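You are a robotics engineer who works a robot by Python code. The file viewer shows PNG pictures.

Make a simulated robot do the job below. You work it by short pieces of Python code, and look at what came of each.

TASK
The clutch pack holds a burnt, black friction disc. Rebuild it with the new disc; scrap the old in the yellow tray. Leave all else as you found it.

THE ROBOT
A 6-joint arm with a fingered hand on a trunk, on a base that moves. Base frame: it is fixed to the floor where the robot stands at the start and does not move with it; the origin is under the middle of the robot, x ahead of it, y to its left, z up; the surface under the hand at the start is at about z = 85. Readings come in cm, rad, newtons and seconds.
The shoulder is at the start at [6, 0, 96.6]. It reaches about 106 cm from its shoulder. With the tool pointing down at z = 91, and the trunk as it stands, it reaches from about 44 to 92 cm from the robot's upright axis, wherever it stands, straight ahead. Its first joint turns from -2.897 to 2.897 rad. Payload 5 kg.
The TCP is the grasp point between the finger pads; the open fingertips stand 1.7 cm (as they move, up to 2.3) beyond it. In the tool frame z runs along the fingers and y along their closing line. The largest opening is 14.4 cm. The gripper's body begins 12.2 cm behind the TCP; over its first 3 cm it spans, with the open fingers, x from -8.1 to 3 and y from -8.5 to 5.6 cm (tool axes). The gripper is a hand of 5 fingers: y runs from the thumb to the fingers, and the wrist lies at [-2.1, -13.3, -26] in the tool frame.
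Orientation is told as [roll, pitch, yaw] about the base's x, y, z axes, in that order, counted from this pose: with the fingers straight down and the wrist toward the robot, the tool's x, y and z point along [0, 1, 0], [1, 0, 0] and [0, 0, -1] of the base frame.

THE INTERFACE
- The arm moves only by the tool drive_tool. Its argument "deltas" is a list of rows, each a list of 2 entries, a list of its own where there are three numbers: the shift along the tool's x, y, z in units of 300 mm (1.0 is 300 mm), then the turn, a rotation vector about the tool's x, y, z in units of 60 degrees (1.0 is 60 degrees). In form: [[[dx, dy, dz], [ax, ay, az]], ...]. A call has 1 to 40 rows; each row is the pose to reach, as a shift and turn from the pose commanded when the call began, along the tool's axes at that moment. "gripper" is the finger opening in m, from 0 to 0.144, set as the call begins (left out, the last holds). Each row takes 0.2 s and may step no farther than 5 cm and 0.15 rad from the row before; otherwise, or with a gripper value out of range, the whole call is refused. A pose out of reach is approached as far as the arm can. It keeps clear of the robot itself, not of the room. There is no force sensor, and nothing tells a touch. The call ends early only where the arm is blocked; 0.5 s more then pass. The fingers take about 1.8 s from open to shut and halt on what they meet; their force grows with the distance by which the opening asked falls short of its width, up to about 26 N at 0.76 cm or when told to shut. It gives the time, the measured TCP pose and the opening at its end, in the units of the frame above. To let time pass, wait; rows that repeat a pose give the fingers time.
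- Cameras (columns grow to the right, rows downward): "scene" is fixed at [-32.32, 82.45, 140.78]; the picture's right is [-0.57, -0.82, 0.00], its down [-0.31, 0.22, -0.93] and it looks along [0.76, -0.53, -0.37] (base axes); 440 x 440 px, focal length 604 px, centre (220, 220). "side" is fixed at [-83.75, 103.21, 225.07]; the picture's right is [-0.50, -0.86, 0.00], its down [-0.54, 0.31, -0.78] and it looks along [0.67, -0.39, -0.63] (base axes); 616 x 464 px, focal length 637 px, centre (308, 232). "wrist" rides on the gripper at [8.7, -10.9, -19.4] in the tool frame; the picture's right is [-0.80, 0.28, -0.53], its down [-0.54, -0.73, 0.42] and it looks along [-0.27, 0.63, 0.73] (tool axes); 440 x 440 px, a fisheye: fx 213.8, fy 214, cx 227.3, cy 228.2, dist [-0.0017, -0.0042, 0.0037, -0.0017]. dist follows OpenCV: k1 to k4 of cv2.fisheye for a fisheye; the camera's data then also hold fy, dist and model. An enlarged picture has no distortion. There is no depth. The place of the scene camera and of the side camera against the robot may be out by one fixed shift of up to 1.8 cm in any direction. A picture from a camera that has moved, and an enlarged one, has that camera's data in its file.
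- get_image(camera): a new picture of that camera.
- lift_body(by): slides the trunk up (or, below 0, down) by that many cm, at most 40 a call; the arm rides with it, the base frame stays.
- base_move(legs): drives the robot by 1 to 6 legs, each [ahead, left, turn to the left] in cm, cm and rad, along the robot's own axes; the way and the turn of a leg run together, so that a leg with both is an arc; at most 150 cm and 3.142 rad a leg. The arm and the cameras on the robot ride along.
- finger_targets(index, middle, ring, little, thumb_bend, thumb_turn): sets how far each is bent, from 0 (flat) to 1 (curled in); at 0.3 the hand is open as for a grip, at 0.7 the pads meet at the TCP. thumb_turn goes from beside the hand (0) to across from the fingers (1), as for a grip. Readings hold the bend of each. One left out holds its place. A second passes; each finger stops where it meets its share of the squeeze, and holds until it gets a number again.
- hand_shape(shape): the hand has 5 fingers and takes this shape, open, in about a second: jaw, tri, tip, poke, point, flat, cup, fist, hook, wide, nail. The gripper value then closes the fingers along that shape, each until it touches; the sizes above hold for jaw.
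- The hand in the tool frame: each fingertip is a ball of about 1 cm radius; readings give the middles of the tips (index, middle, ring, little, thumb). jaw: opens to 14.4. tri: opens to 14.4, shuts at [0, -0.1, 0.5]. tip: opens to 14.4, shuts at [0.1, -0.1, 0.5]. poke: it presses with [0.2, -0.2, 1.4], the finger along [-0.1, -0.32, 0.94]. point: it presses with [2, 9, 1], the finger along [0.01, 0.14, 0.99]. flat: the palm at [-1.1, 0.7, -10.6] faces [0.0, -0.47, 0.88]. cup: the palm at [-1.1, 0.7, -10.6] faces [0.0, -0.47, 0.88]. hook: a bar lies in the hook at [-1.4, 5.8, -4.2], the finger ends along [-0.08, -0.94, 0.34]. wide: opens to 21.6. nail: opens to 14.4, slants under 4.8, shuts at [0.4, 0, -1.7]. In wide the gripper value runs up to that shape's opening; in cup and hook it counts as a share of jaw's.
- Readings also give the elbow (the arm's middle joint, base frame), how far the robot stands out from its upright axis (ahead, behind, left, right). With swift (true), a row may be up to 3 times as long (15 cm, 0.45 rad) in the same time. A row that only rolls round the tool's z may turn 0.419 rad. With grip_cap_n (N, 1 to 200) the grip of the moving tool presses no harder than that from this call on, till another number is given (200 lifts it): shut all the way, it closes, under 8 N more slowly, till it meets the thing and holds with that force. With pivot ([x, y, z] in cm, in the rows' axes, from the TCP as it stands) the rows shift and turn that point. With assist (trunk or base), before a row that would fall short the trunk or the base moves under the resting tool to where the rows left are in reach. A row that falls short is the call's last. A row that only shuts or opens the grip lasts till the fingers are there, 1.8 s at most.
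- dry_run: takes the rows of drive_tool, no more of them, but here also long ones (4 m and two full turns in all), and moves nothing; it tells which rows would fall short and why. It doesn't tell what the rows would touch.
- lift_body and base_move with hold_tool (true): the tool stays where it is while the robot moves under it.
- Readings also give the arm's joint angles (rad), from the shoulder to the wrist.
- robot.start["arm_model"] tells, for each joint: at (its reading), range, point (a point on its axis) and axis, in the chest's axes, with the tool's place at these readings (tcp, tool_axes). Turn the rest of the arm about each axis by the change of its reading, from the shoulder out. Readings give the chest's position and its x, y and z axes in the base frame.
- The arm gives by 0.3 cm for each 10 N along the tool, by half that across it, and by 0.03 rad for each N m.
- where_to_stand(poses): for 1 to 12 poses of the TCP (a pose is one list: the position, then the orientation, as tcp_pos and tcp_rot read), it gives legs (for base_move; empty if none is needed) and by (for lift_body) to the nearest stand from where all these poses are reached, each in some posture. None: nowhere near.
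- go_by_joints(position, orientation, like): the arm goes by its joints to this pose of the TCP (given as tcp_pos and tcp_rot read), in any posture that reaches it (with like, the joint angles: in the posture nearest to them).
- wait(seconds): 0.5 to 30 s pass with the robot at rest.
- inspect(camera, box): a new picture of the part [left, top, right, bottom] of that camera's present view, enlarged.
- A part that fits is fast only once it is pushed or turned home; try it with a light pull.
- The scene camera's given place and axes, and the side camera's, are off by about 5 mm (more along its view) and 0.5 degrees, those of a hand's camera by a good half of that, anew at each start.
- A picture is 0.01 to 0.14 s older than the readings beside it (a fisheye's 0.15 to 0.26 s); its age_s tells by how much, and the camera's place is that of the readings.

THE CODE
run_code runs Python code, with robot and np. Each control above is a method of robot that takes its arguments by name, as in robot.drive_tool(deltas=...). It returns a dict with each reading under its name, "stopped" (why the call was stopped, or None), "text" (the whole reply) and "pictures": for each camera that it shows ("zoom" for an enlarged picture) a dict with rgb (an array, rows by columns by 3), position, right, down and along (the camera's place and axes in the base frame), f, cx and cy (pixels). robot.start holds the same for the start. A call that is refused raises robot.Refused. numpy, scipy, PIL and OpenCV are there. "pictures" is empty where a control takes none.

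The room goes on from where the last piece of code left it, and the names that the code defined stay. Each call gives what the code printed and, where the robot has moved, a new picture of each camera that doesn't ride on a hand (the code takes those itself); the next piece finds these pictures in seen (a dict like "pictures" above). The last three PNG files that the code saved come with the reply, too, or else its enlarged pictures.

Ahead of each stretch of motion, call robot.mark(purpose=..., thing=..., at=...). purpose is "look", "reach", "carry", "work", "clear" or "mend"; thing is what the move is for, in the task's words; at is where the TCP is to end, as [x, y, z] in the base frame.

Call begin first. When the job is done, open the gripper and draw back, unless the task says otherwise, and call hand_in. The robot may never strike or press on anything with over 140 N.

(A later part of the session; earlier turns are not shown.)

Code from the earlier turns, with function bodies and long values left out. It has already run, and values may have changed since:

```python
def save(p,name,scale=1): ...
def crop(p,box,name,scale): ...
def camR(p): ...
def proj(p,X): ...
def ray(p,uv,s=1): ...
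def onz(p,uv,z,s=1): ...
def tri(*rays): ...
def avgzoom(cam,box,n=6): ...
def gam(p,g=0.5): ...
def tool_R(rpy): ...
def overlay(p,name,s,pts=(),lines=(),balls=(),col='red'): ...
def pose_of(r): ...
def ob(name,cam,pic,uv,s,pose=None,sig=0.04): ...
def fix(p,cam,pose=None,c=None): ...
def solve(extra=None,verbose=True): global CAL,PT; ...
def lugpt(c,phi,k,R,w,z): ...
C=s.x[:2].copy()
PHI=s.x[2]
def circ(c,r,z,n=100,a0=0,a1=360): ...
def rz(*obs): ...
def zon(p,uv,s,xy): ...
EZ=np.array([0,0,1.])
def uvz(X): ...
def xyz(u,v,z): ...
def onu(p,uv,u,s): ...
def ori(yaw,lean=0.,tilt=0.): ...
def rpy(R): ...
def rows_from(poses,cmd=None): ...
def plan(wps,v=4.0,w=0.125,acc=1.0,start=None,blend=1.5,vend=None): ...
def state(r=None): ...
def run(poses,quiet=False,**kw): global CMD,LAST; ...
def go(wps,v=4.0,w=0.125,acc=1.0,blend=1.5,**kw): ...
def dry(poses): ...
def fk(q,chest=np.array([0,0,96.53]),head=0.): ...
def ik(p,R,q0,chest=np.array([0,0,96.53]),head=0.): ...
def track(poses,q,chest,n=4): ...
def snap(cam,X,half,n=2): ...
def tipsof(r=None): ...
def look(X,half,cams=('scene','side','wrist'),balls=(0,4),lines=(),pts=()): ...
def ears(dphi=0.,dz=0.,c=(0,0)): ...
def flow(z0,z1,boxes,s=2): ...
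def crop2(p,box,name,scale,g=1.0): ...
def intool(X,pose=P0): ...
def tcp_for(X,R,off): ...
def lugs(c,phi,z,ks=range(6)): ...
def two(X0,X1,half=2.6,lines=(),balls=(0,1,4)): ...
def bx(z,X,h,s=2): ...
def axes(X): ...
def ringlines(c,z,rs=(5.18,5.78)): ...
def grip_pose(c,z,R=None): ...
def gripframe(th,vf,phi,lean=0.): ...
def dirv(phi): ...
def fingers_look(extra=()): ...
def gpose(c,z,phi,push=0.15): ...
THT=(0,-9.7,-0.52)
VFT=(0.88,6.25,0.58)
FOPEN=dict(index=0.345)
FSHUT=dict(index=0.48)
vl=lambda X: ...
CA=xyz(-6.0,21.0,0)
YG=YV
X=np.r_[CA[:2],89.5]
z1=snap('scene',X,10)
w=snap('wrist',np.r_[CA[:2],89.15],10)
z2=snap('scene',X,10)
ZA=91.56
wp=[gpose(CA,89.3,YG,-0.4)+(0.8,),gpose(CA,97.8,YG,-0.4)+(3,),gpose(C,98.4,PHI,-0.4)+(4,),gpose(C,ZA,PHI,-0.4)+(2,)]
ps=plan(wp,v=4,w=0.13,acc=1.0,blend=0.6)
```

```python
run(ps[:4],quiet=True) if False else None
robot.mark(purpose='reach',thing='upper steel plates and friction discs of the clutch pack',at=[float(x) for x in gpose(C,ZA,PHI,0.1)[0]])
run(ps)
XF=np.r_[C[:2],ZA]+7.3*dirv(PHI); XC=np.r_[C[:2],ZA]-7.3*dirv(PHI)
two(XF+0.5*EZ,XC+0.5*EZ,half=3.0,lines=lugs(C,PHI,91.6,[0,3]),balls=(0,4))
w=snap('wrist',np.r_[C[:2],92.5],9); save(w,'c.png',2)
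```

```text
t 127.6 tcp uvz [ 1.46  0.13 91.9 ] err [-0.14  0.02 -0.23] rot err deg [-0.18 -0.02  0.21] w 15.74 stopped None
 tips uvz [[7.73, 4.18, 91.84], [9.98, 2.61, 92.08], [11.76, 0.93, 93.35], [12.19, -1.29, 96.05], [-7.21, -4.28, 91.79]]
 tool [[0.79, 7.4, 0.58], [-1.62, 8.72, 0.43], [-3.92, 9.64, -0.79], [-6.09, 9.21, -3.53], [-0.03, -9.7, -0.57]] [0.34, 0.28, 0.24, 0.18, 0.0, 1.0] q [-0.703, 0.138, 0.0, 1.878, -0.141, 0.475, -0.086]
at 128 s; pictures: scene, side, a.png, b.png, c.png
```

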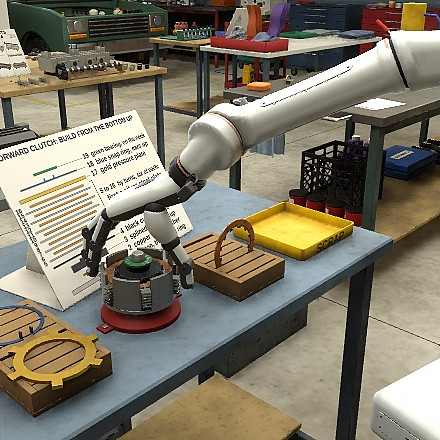

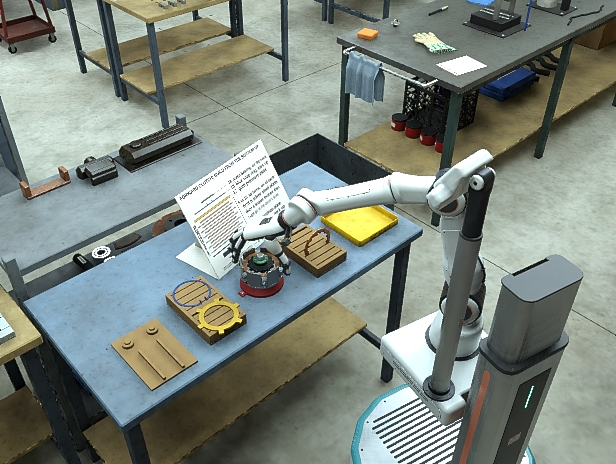

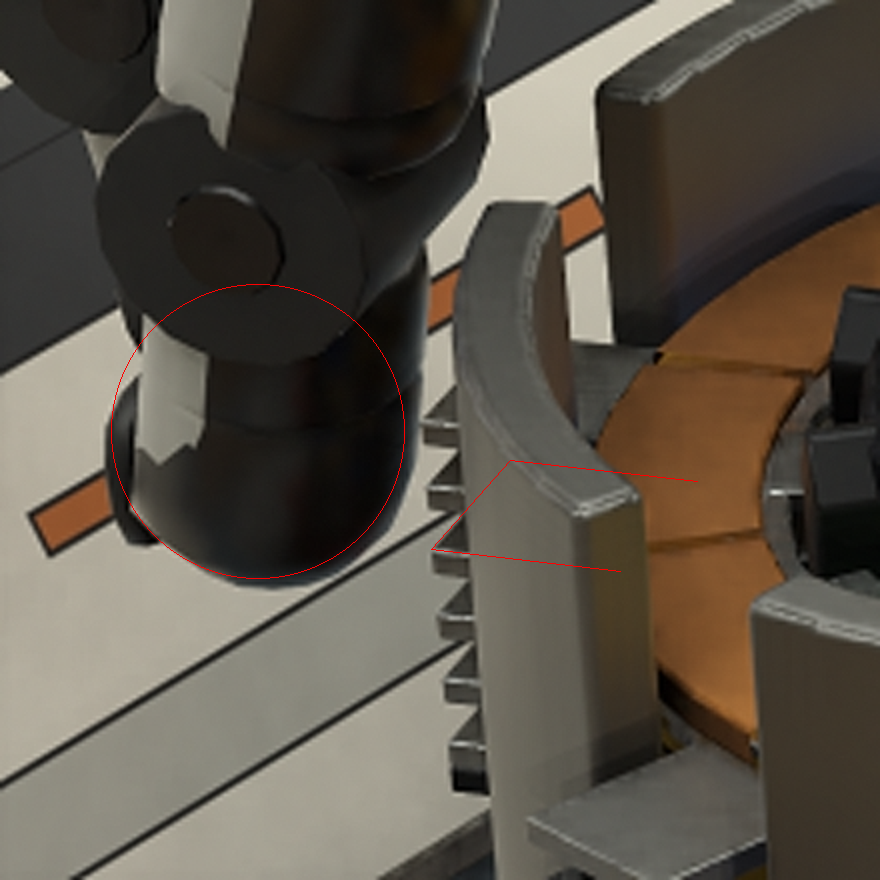

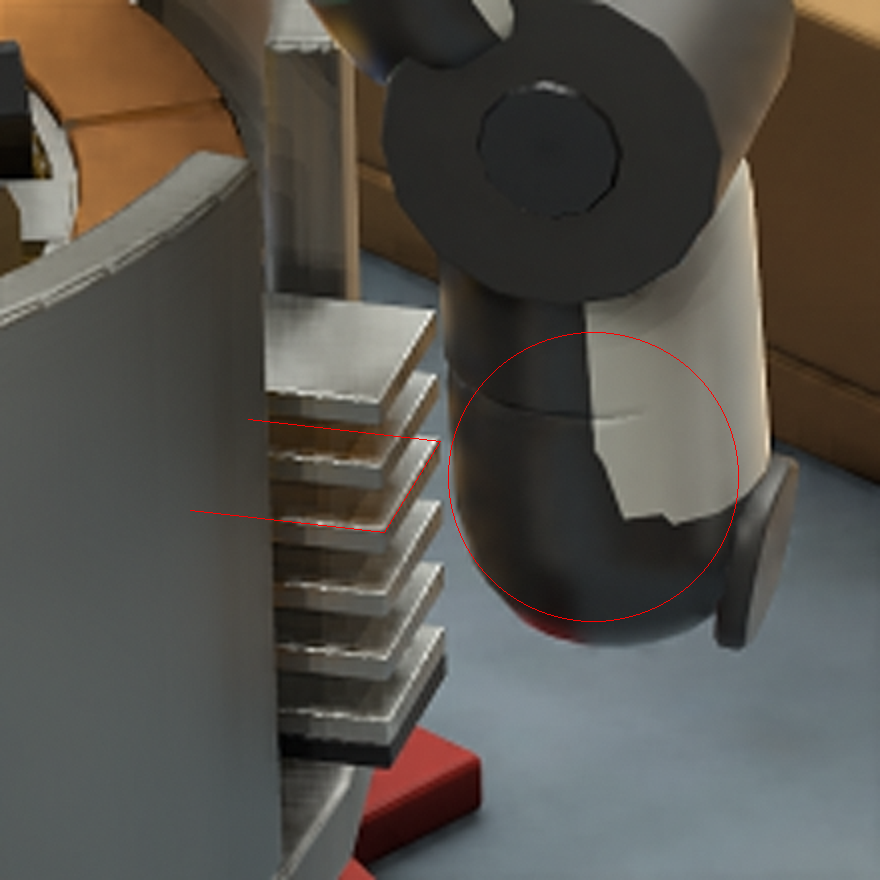

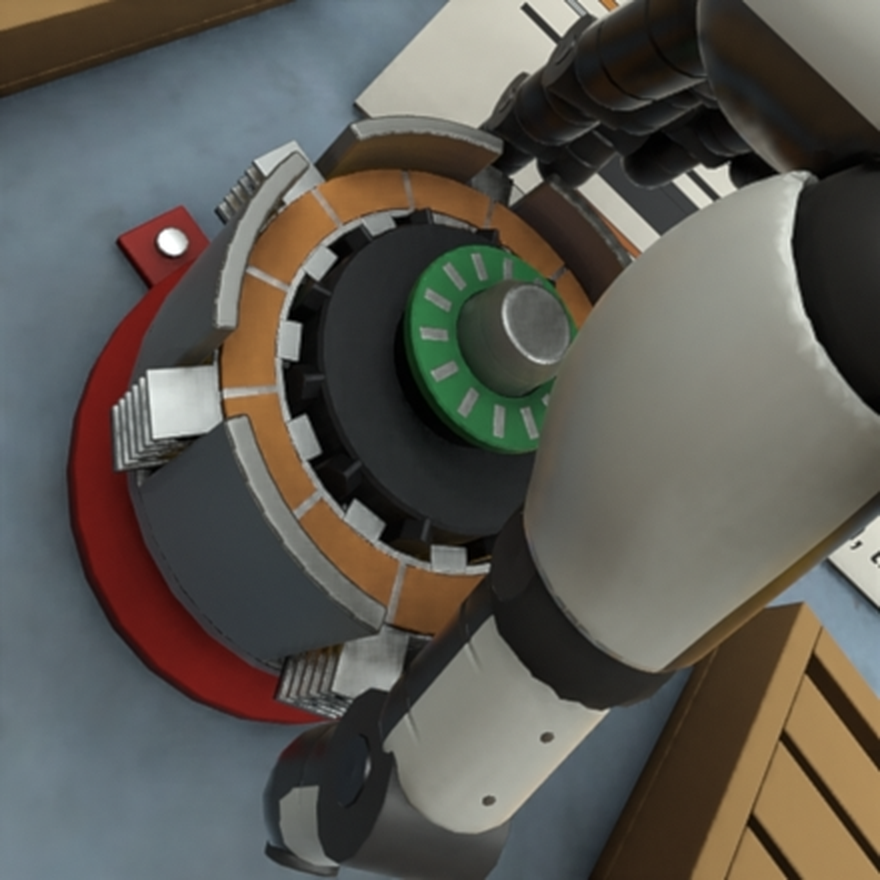

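```python
ZA=91.45
go([gpose(C,ZA,PHI,0.05)],v=0.4,acc=0.4)
A0=two(XF+0.5*EZ,XC+0.5*EZ,half=3.0,lines=lugs(C,PHI,91.6,[0,3]),balls=(0,4))
```

```text
t 128.3 tcp uvz [ 1.69  0.42 91.68] err [ 0.02 -0.05 -0.12] rot err deg [-0.13  0.01  0.21] w 15.75 stopped None
 tips uvz [[7.96, 4.47, 91.62], [10.21, 2.91, 91.86], [11.99, 1.23, 93.13], [12.42, -0.99, 95.83], [-6.98, -3.98, 91.57]]
 tool [[0.79, 7.4, 0.58], [-1.62, 8.72, 0.43], [-3.92, 9.64, -0.79], [-6.09, 9.21, -3.53], [-0.03, -9.7, -0.57]] [0.34, 0.28, 0.24, 0.18, 0.0, 1.0] q [-0.705, 0.152, 0.0, 1.864, -0.148, 0.476, -0.08]
at 128 s; pictures: scene, side, a.png, b.png
```

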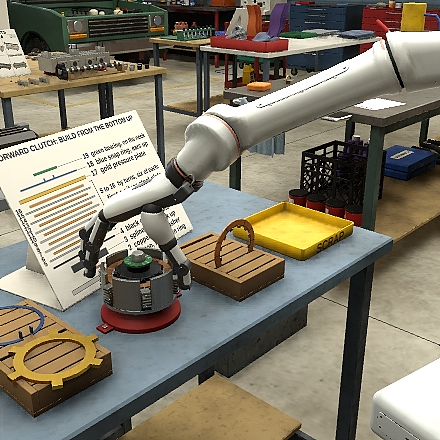

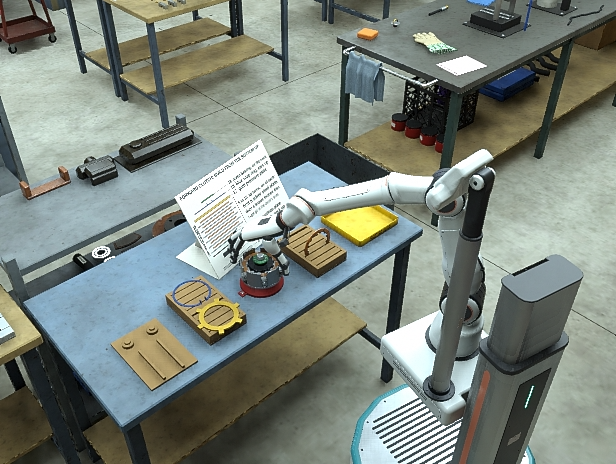

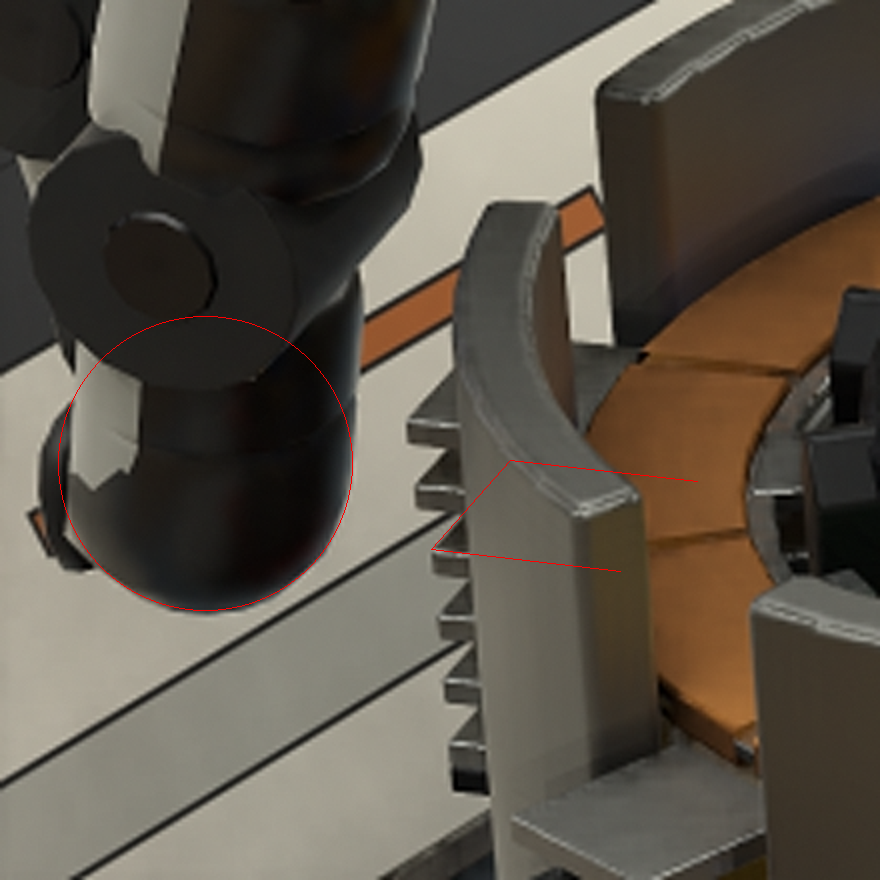

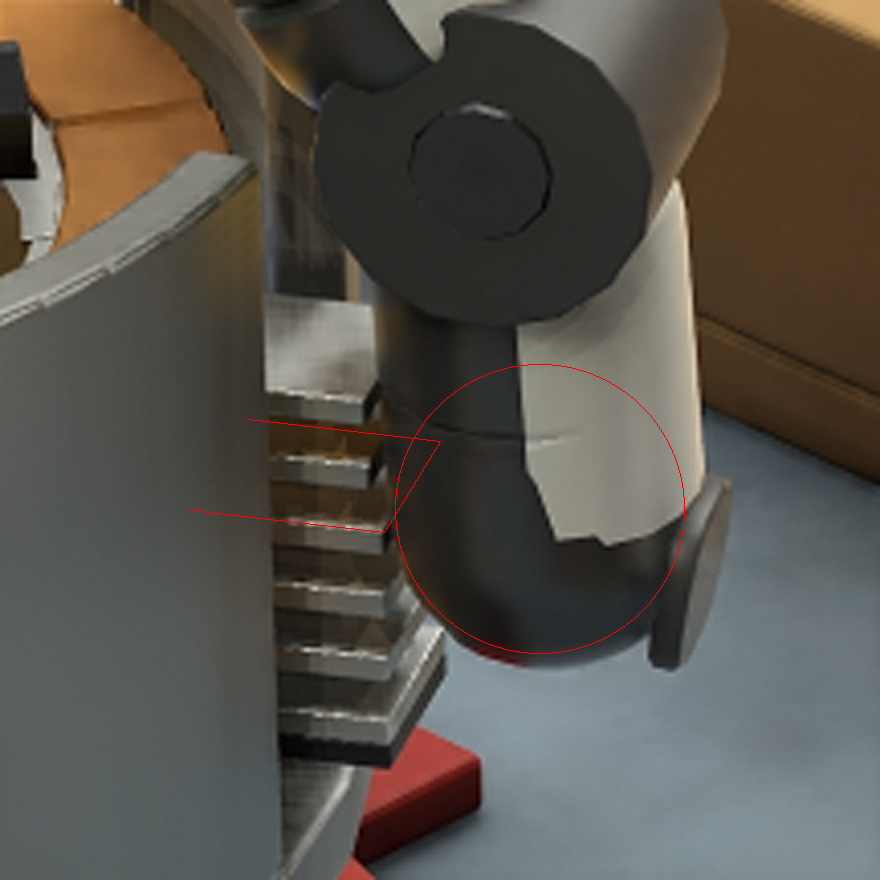

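```python
LAST=robot.finger_targets(**FSHUT); state()
A1=two(XF+0.5*EZ,XC+0.5*EZ,half=3.0,lines=lugs(C,PHI,91.6,[0,3]),balls=(0,4))
```

```text
t 129.6 tcp uvz [ 1.84  0.41 91.66] err [-0.13 -0.04 -0.1 ] rot err deg [-0.03  0.06  0.33] w 14.22 stopped None
 tips uvz [[6.76, 3.81, 91.37], [10.36, 2.88, 91.84], [12.14, 1.19, 93.12], [12.56, -1.02, 95.83], [-6.83, -3.97, 91.55]]
 tool [[0.83, 5.89, 0.7], [-1.62, 8.72, 0.43], [-3.92, 9.64, -0.79], [-6.09, 9.21, -3.53], [-0.03, -9.7, -0.57]] [0.42, 0.28, 0.24, 0.18, 0.0, 1.0] q [-0.705, 0.152, 0.0, 1.864, -0.147, 0.475, -0.08]
at 131 s; pictures: scene, side, a.png, b.png
```

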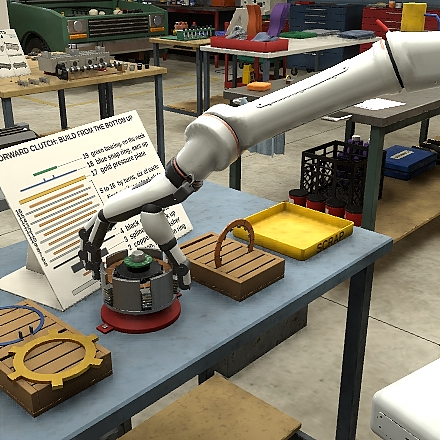

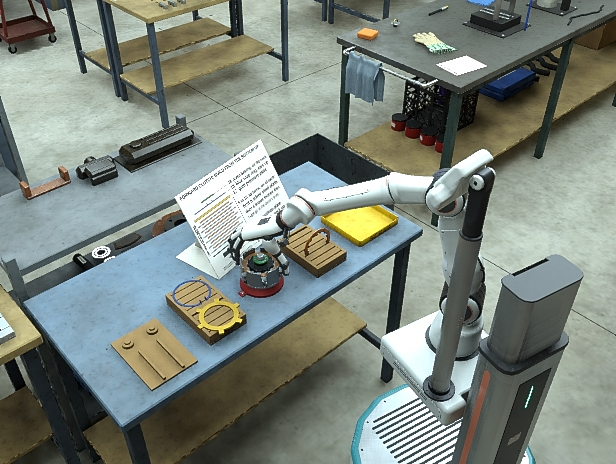

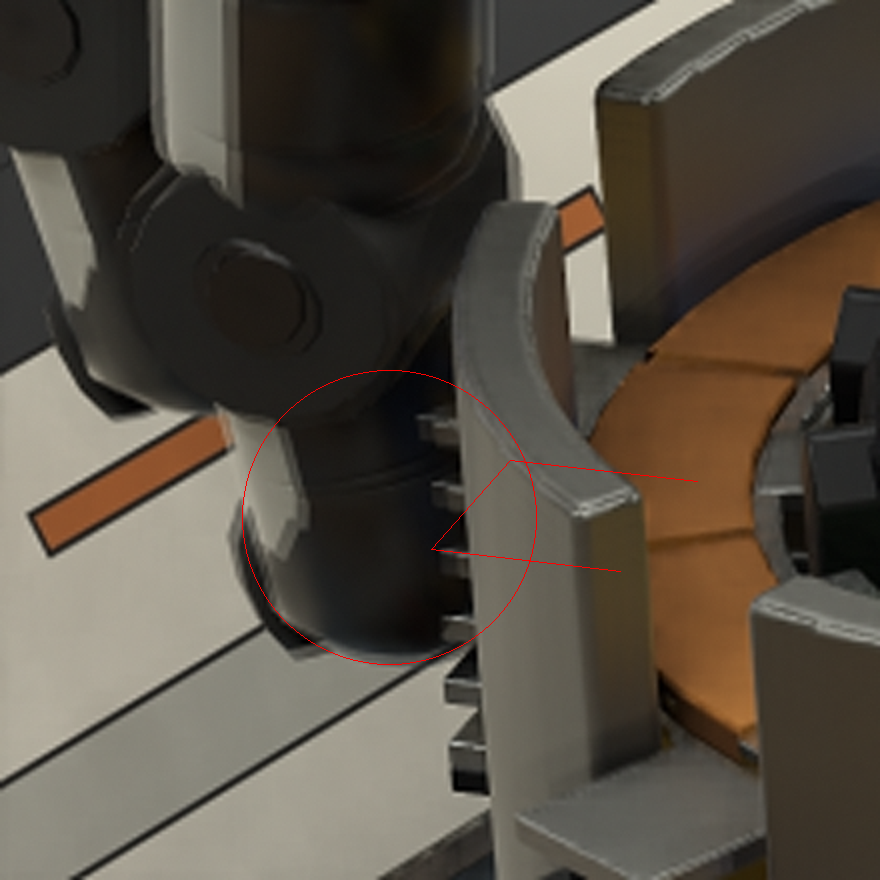

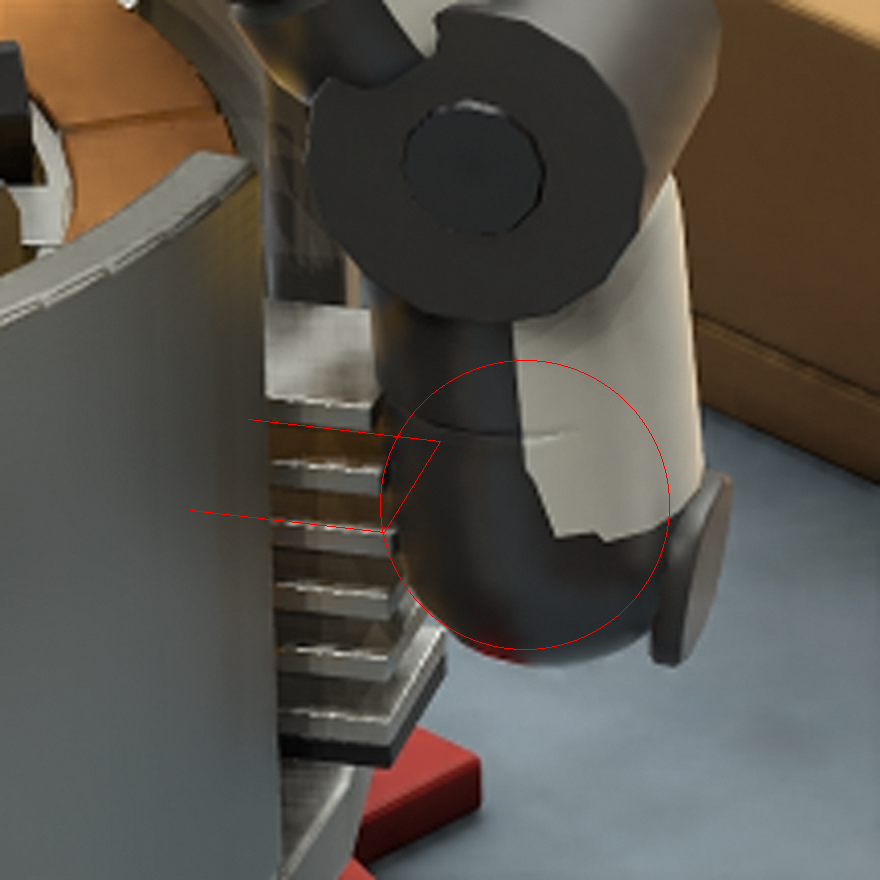

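```python
XM=np.r_[C[:2],ZA]+6.8*dirv(PHI+120)
A1=two(XF+0.5*EZ,XC+0.5*EZ,half=3.0,lines=lugs(C,PHI,91.6,[0,3]),balls=(0,4))
M0=snap('scene',XM+EZ*0.8,3.0); save(M0,'c.png',2)
```

```text
at 131 s; pictures: a.png, b.png, c.png
```

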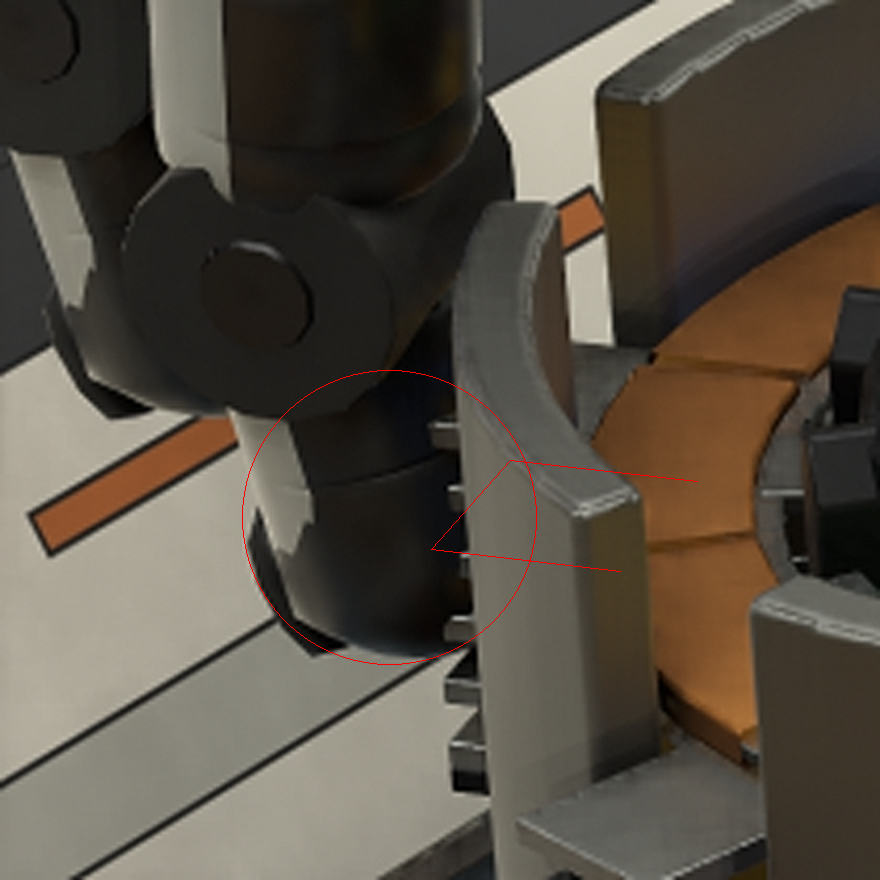

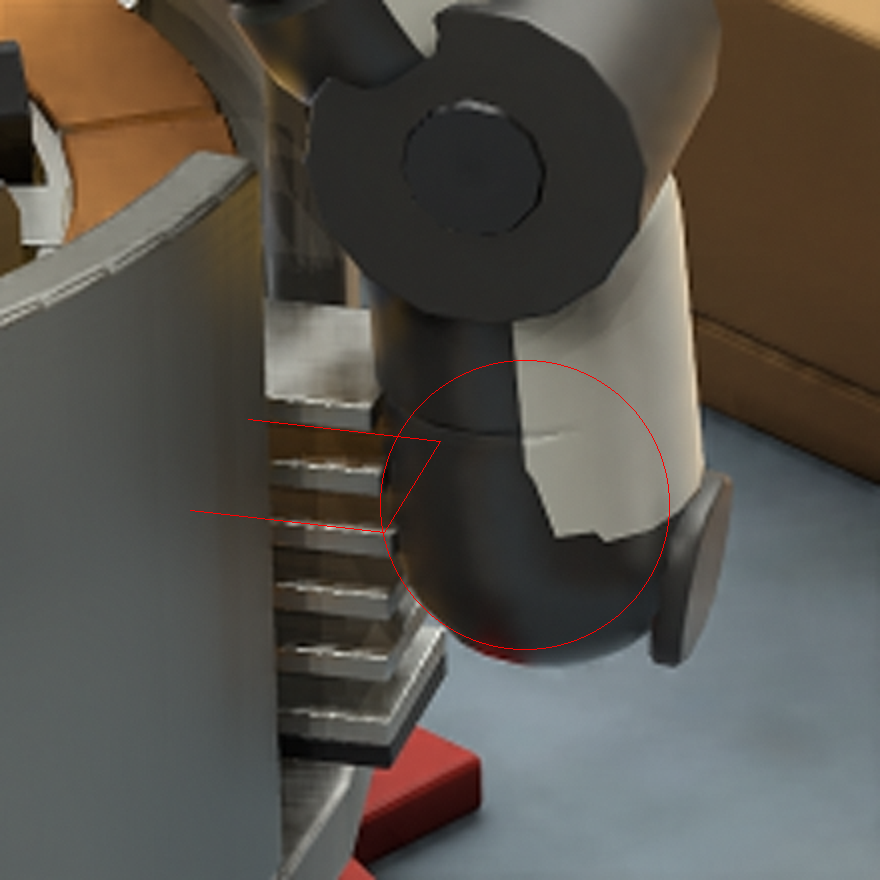

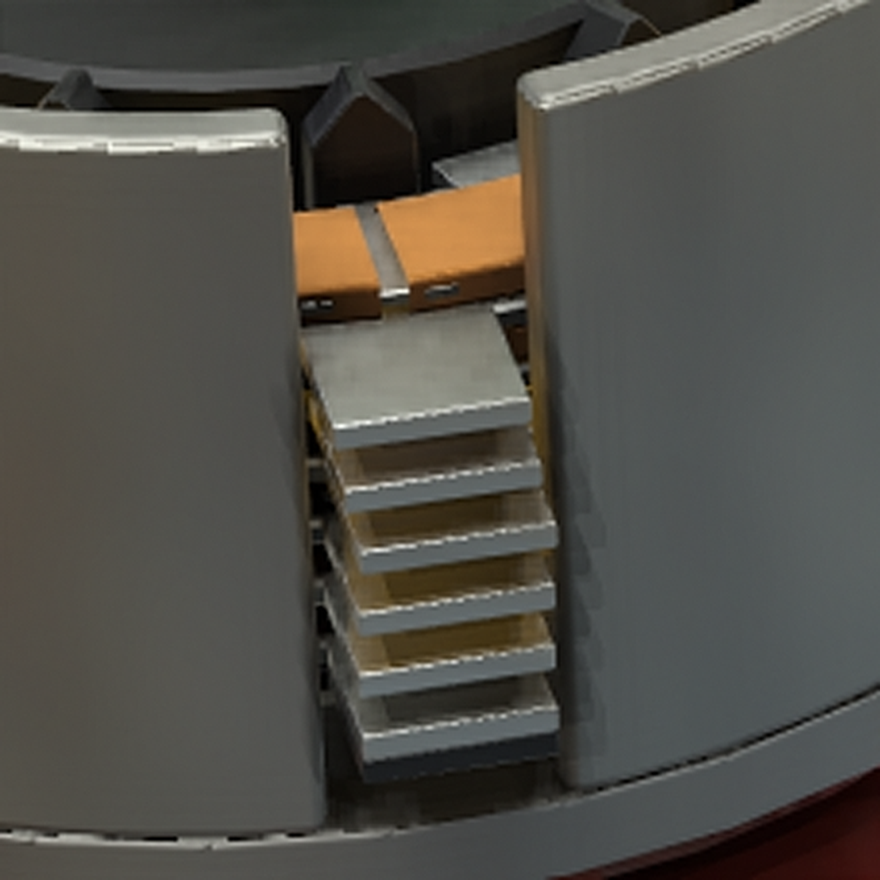

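```python
robot.mark(purpose='carry',thing='upper steel plates and friction discs of the clutch pack',at=[float(x) for x in gpose(CA,89.6,86,0.05)[0]])
go([gpose(C,ZA+1.2,PHI,0.05)],v=0.5,acc=0.3)
A2=two(XF+0.5*EZ,XC+0.5*EZ,half=3.0,balls=(0,4))
M1=snap('scene',XM+EZ*0.8,3.0); save(M1,'c.png',2)
```

```text
t 132.4 tcp uvz [ 1.93  0.29 92.88] err [-0.23  0.09 -0.12] rot err deg [-0.03  0.06  0.33] w 14.0 stopped None
 tips uvz [[6.63, 3.64, 92.66], [10.46, 2.75, 93.06], [12.24, 1.07, 94.34], [12.65, -1.15, 97.05], [-6.74, -4.1, 92.77]]
 tool [[0.89, 5.67, 0.62], [-1.62, 8.72, 0.43], [-3.92, 9.64, -0.79], [-6.09, 9.21, -3.53], [-0.03, -9.7, -0.57]] [0.43, 0.28, 0.24, 0.18, 0.0, 1.0] q [-0.703, 0.138, 0.0, 1.848, -0.152, 0.508, -0.094]
at 132 s; pictures: scene, side, a.png, b.png, c.png
```

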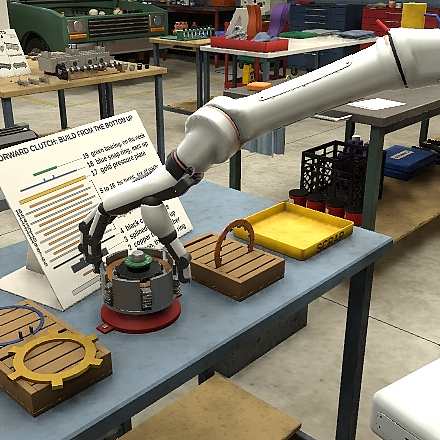

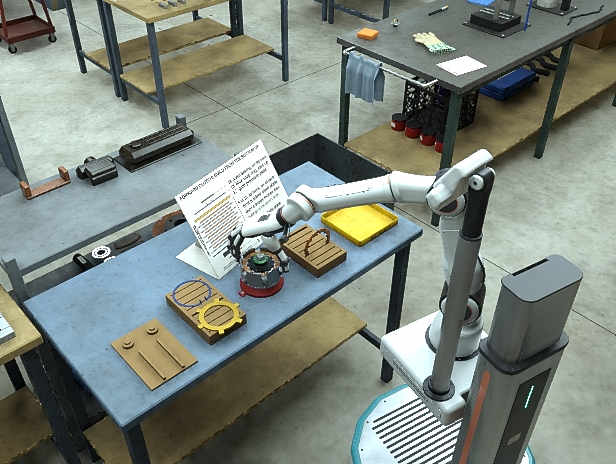

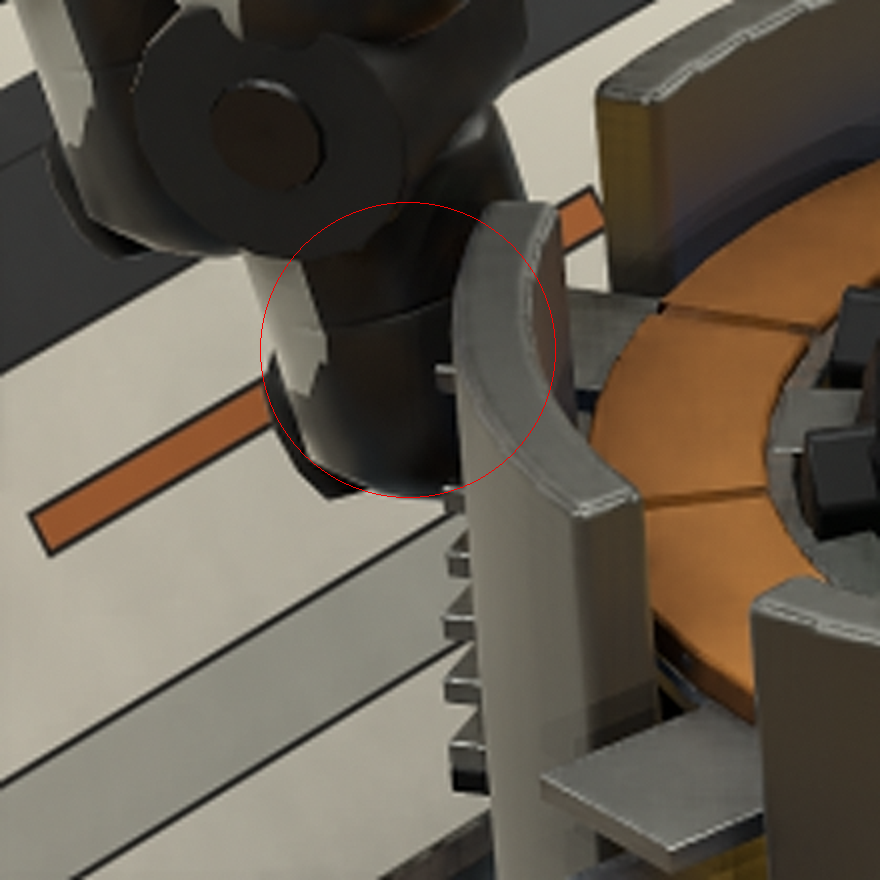

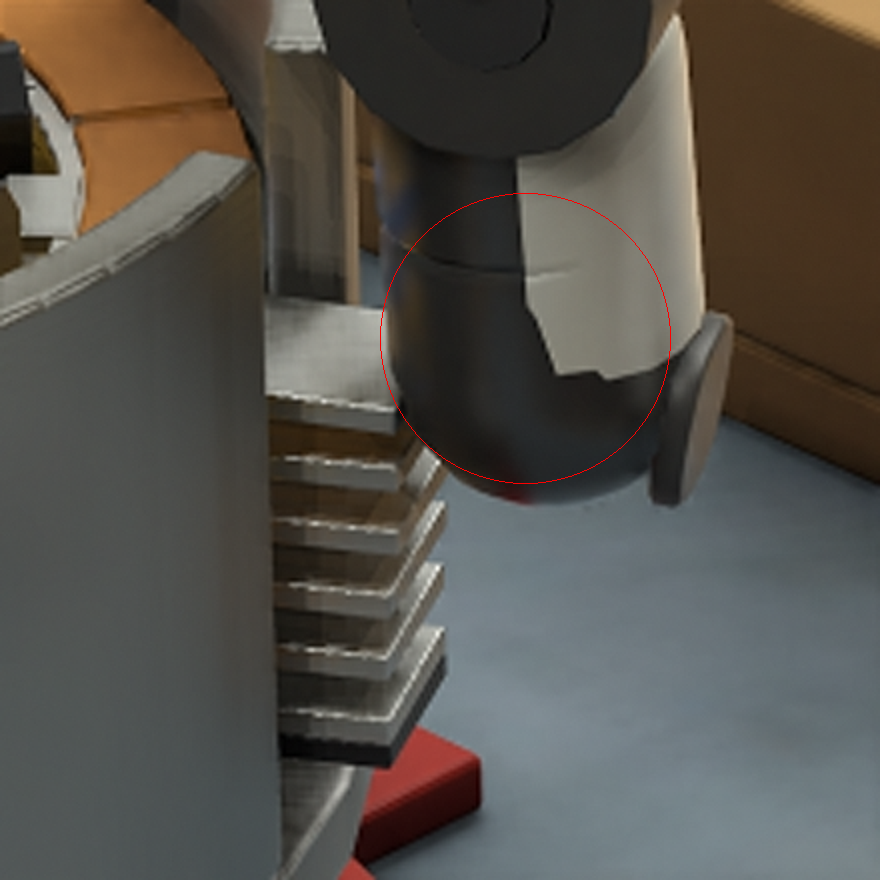

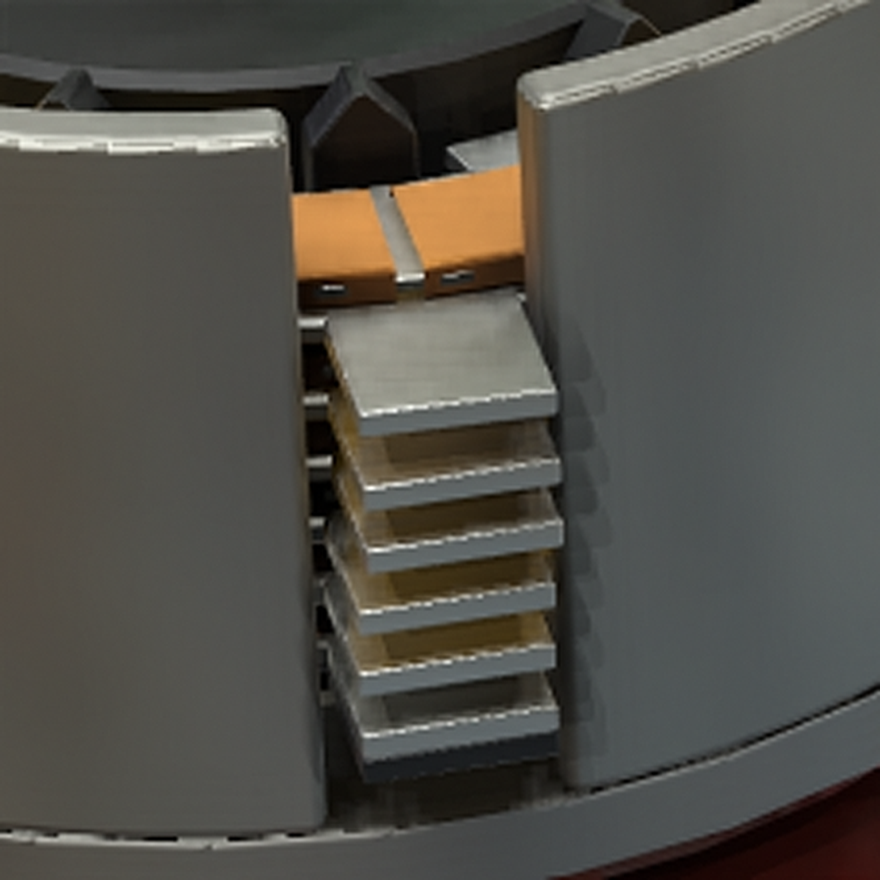

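```python
XF2=np.r_[C[:2],92.8]+7.2*dirv(PHI); XC2=np.r_[C[:2],92.6]-7.2*dirv(PHI)
T=tipsof()
w=snap('wrist',XF2,3.0,n=3)
w2=dict(w); w2['rgb']=np.uint8(255*(w['rgb']/255.)**0.55); overlay(w2,'a.png',2,balls=[(T[0],1)],lines=lugs(C,PHI,93.0,[0]))
s=snap('side',XF2,4.0,n=3); s2=dict(s); s2['rgb']=np.uint8(255*(s['rgb']/255.)**0.55); overlay(s2,'b.png',1.6,balls=[(T[0],1)],lines=lugs(C,PHI,93.0,[0]))
w=snap('wrist',XC2,3.0,n=3); w2=dict(w); w2['rgb']=np.uint8(255*(w['rgb']/255.)**0.55); overlay(w2,'c.png',2,balls=[(T[4],1)],lines=lugs(C,PHI,92.62,[3]))
```

```text
at 132 s; pictures: a.png, b.png, c.png
```

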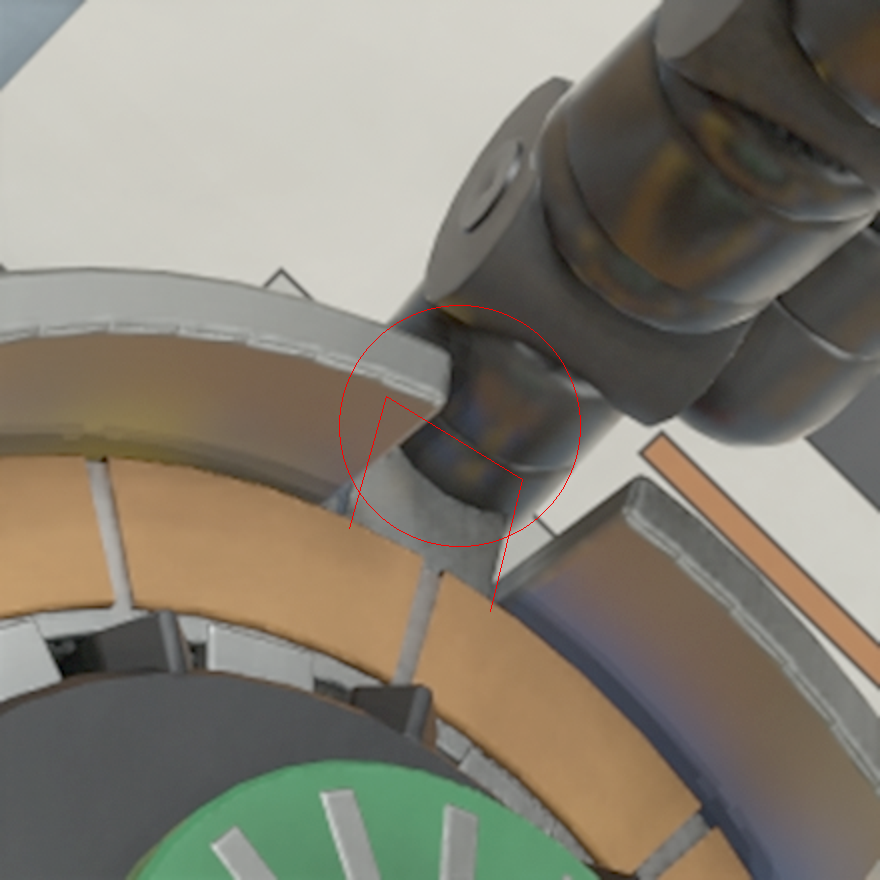

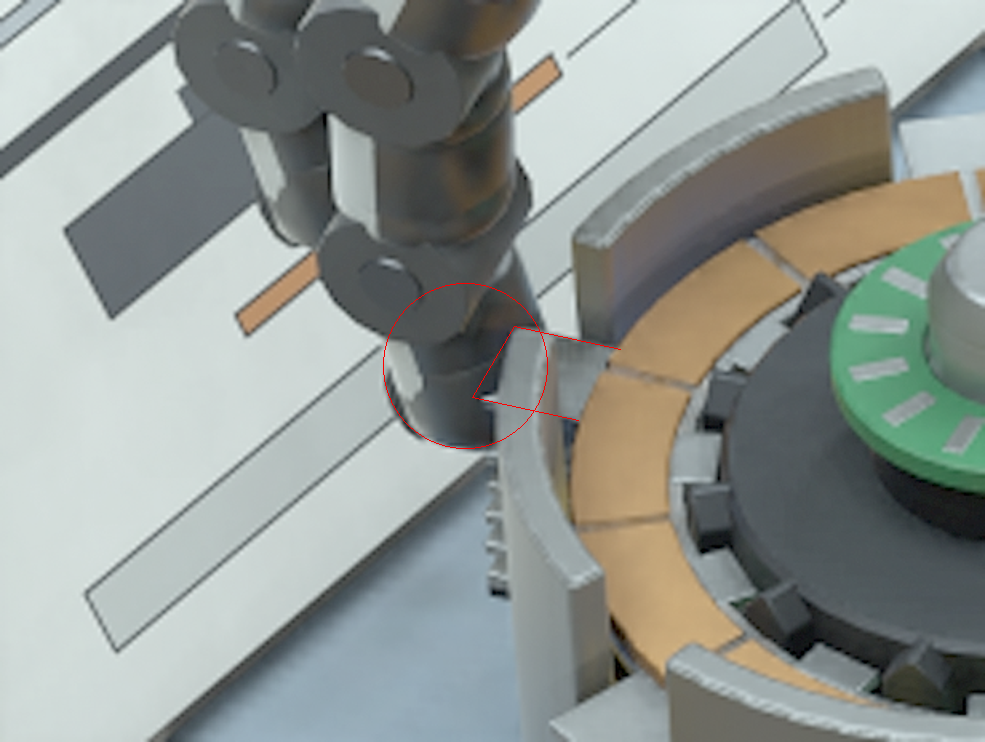

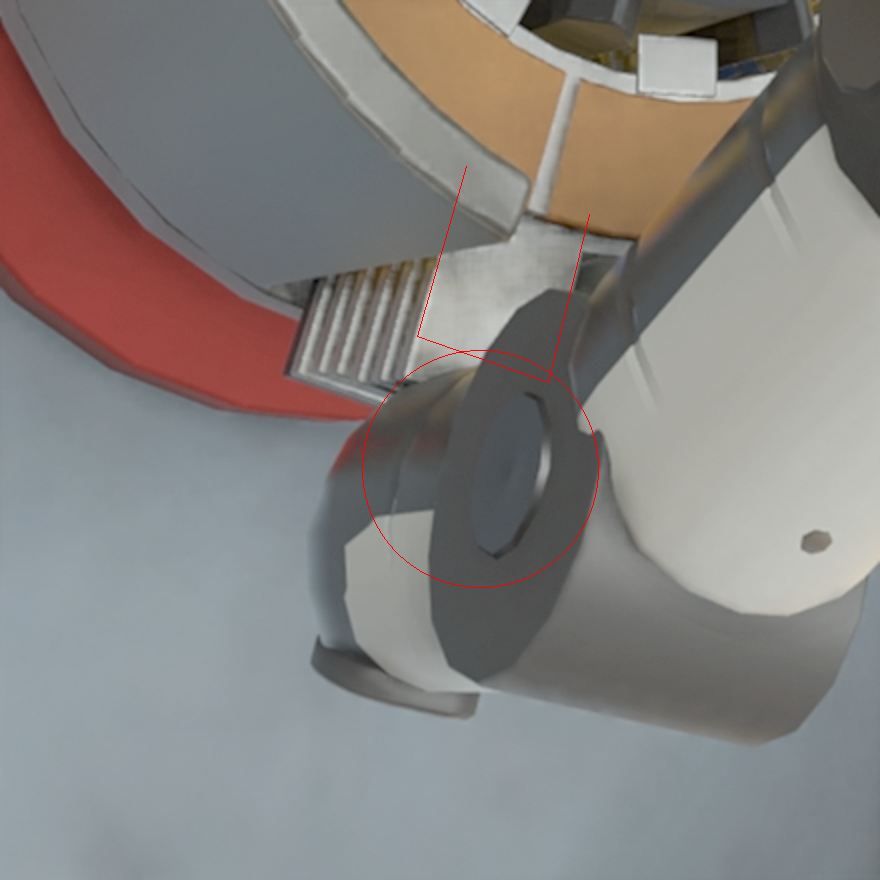

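```python
robot.mark(purpose='mend',thing='top steel plate with its friction disc',at=[float(x) for x in gpose(C,92.6,PHI,0.4)[0]])
go([gpose(C,92.58,PHI,0.4)],v=0.3,acc=0.3)
A3=two(XF+0.5*EZ,XC+0.5*EZ,half=3.0,balls=(0,4))
M2=snap('scene',XM+EZ*0.8,3.0); save(M2,'c.png',2)
```

```text
t 133.1 tcp uvz [ 2.09  0.45 92.93] err [-0.08  0.1  -0.24] rot err deg [-0.05 -0.15  0.16] w 13.91 stopped None
 tips uvz [[6.78, 3.65, 92.6], [10.61, 2.94, 93.08], [12.4, 1.26, 94.36], [12.83, -0.96, 97.06], [-6.73, -3.97, 92.89]]
 tool [[0.74, 5.59, 0.71], [-1.62, 8.72, 0.43], [-3.92, 9.64, -0.79], [-6.09, 9.21, -3.53], [0.04, -9.85, -0.62]] [0.44, 0.28, 0.24, 0.18, 0.0, 1.0] q [-0.703, 0.148, 0.0, 1.836, -0.154, 0.513, -0.094]
at 133 s; pictures: scene, side, a.png, b.png, c.png
```

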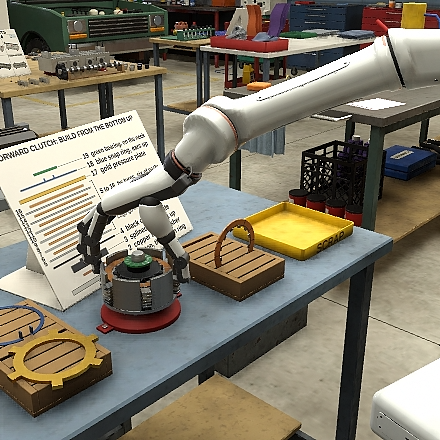

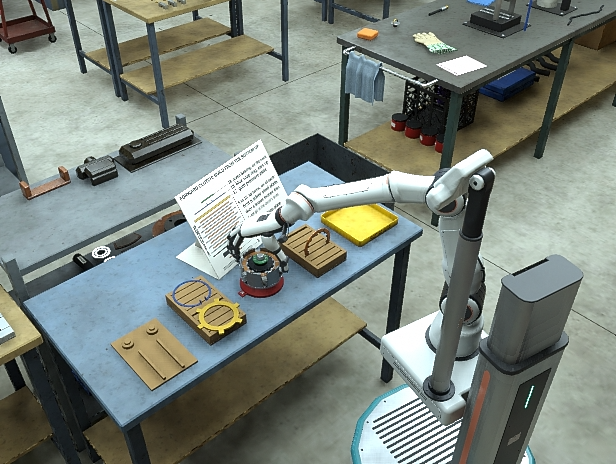

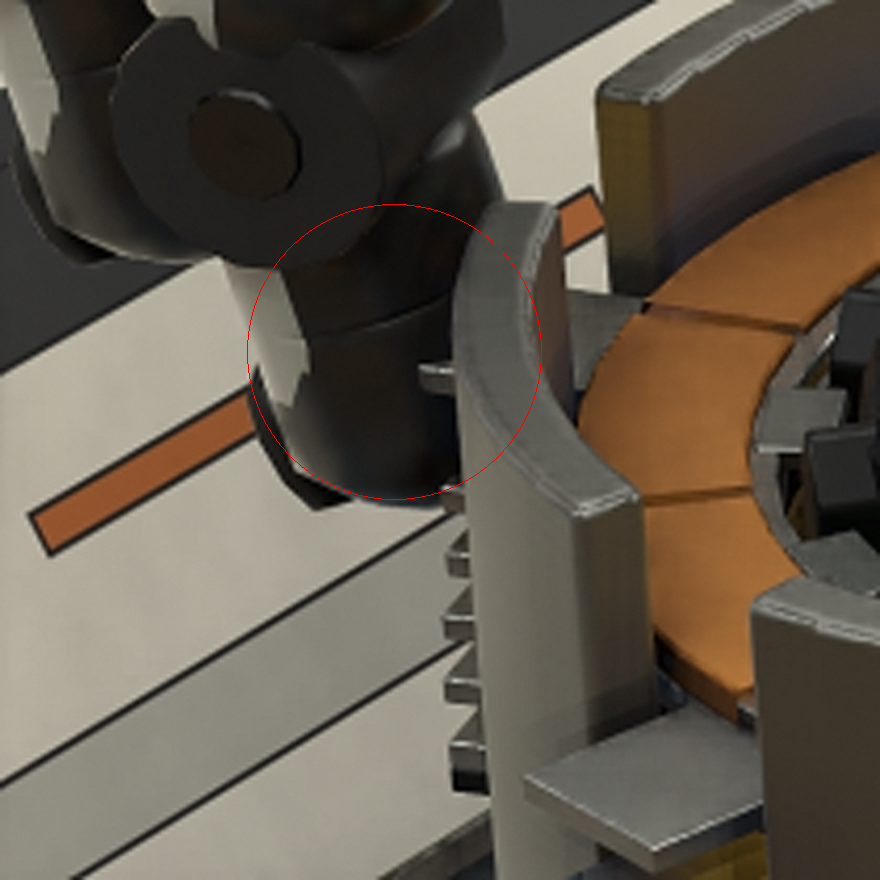

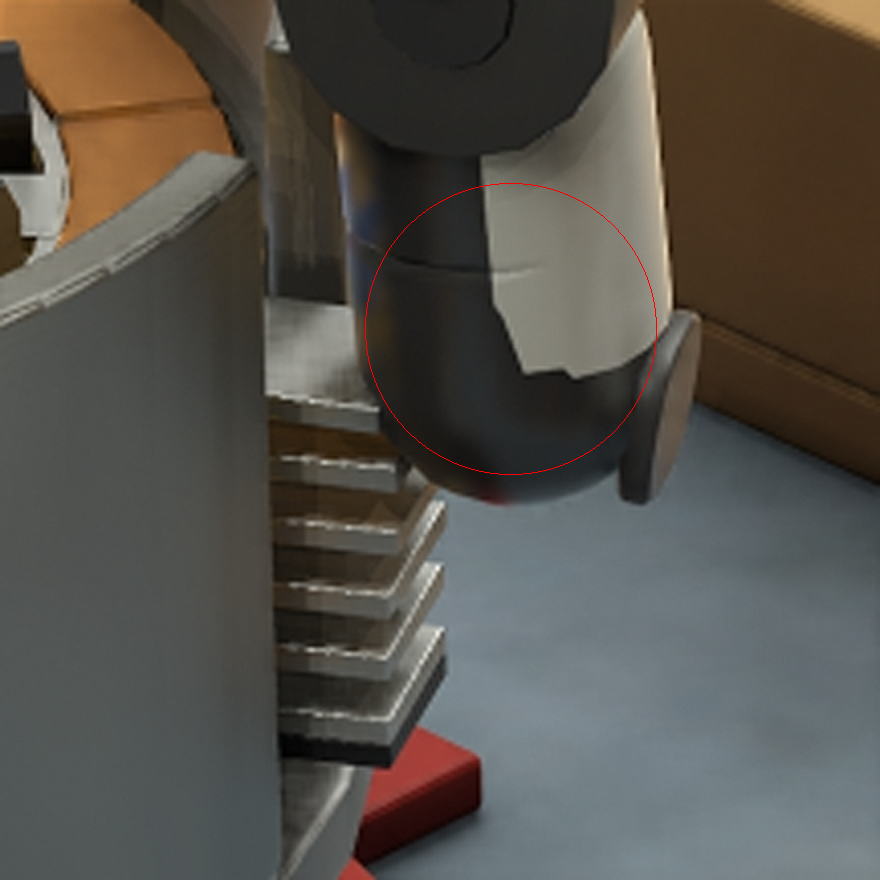

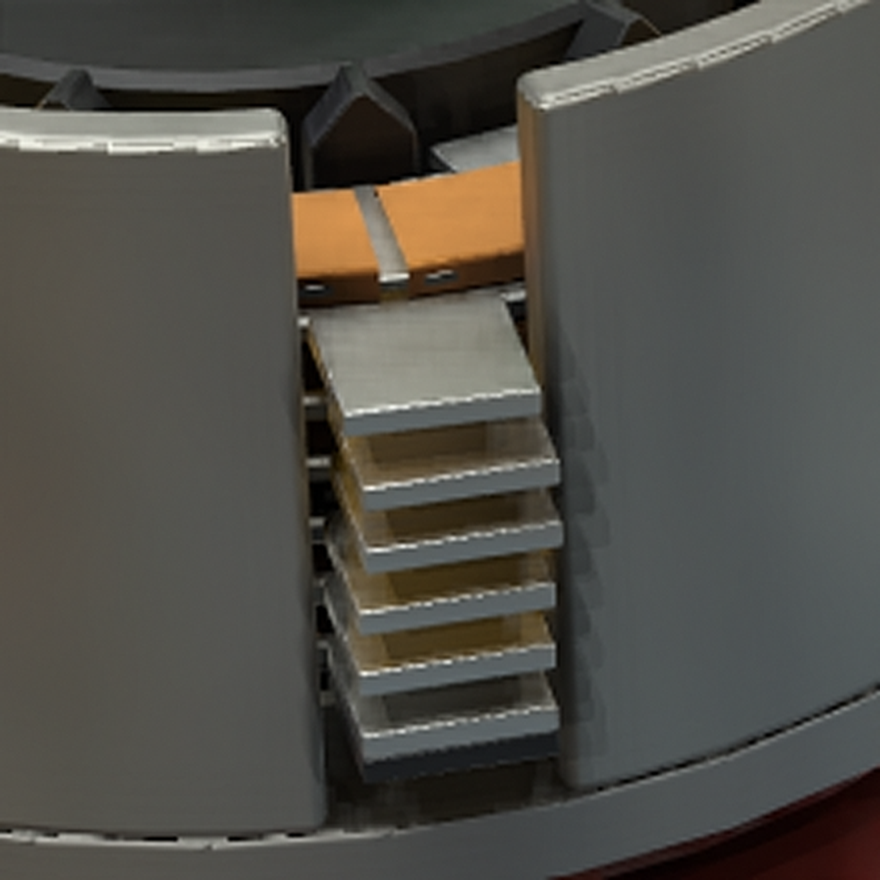

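```python
robot.mark(purpose='carry',thing='top steel plate with its friction disc',at=[float(x) for x in gpose(CA,89.6,86,0.4)[0]])
go([gpose(C,93.9,PHI,0.4)],v=0.5,acc=0.3)
A4=two(XF+2*EZ,XC+2*EZ,half=3.0,balls=(0,4))
M3=snap('scene',np.r_[C[:2],93.5],8.5); save(M3,'c.png',2)
```

```text
t 134.1 tcp uvz [ 2.15  0.48 94.17] err [-0.14  0.06 -0.16] rot err deg [-0.08 -0.1   0.27] w 13.73 stopped None
 tips uvz [[6.68, 3.66, 93.91], [10.68, 2.96, 94.33], [12.46, 1.28, 95.61], [12.89, -0.94, 98.31], [-6.56, -3.92, 94.22]]
 tool [[0.8, 5.44, 0.63], [-1.62, 8.72, 0.43], [-3.92, 9.64, -0.79], [-6.09, 9.21, -3.53], [-0.02, -9.73, -0.71]] [0.45, 0.28, 0.24, 0.18, 0.0, 1.0] q [-0.703, 0.136, 0.0, 1.819, -0.161, 0.546, -0.105]
at 134 s; pictures: scene, side, a.png, b.png, c.png
```

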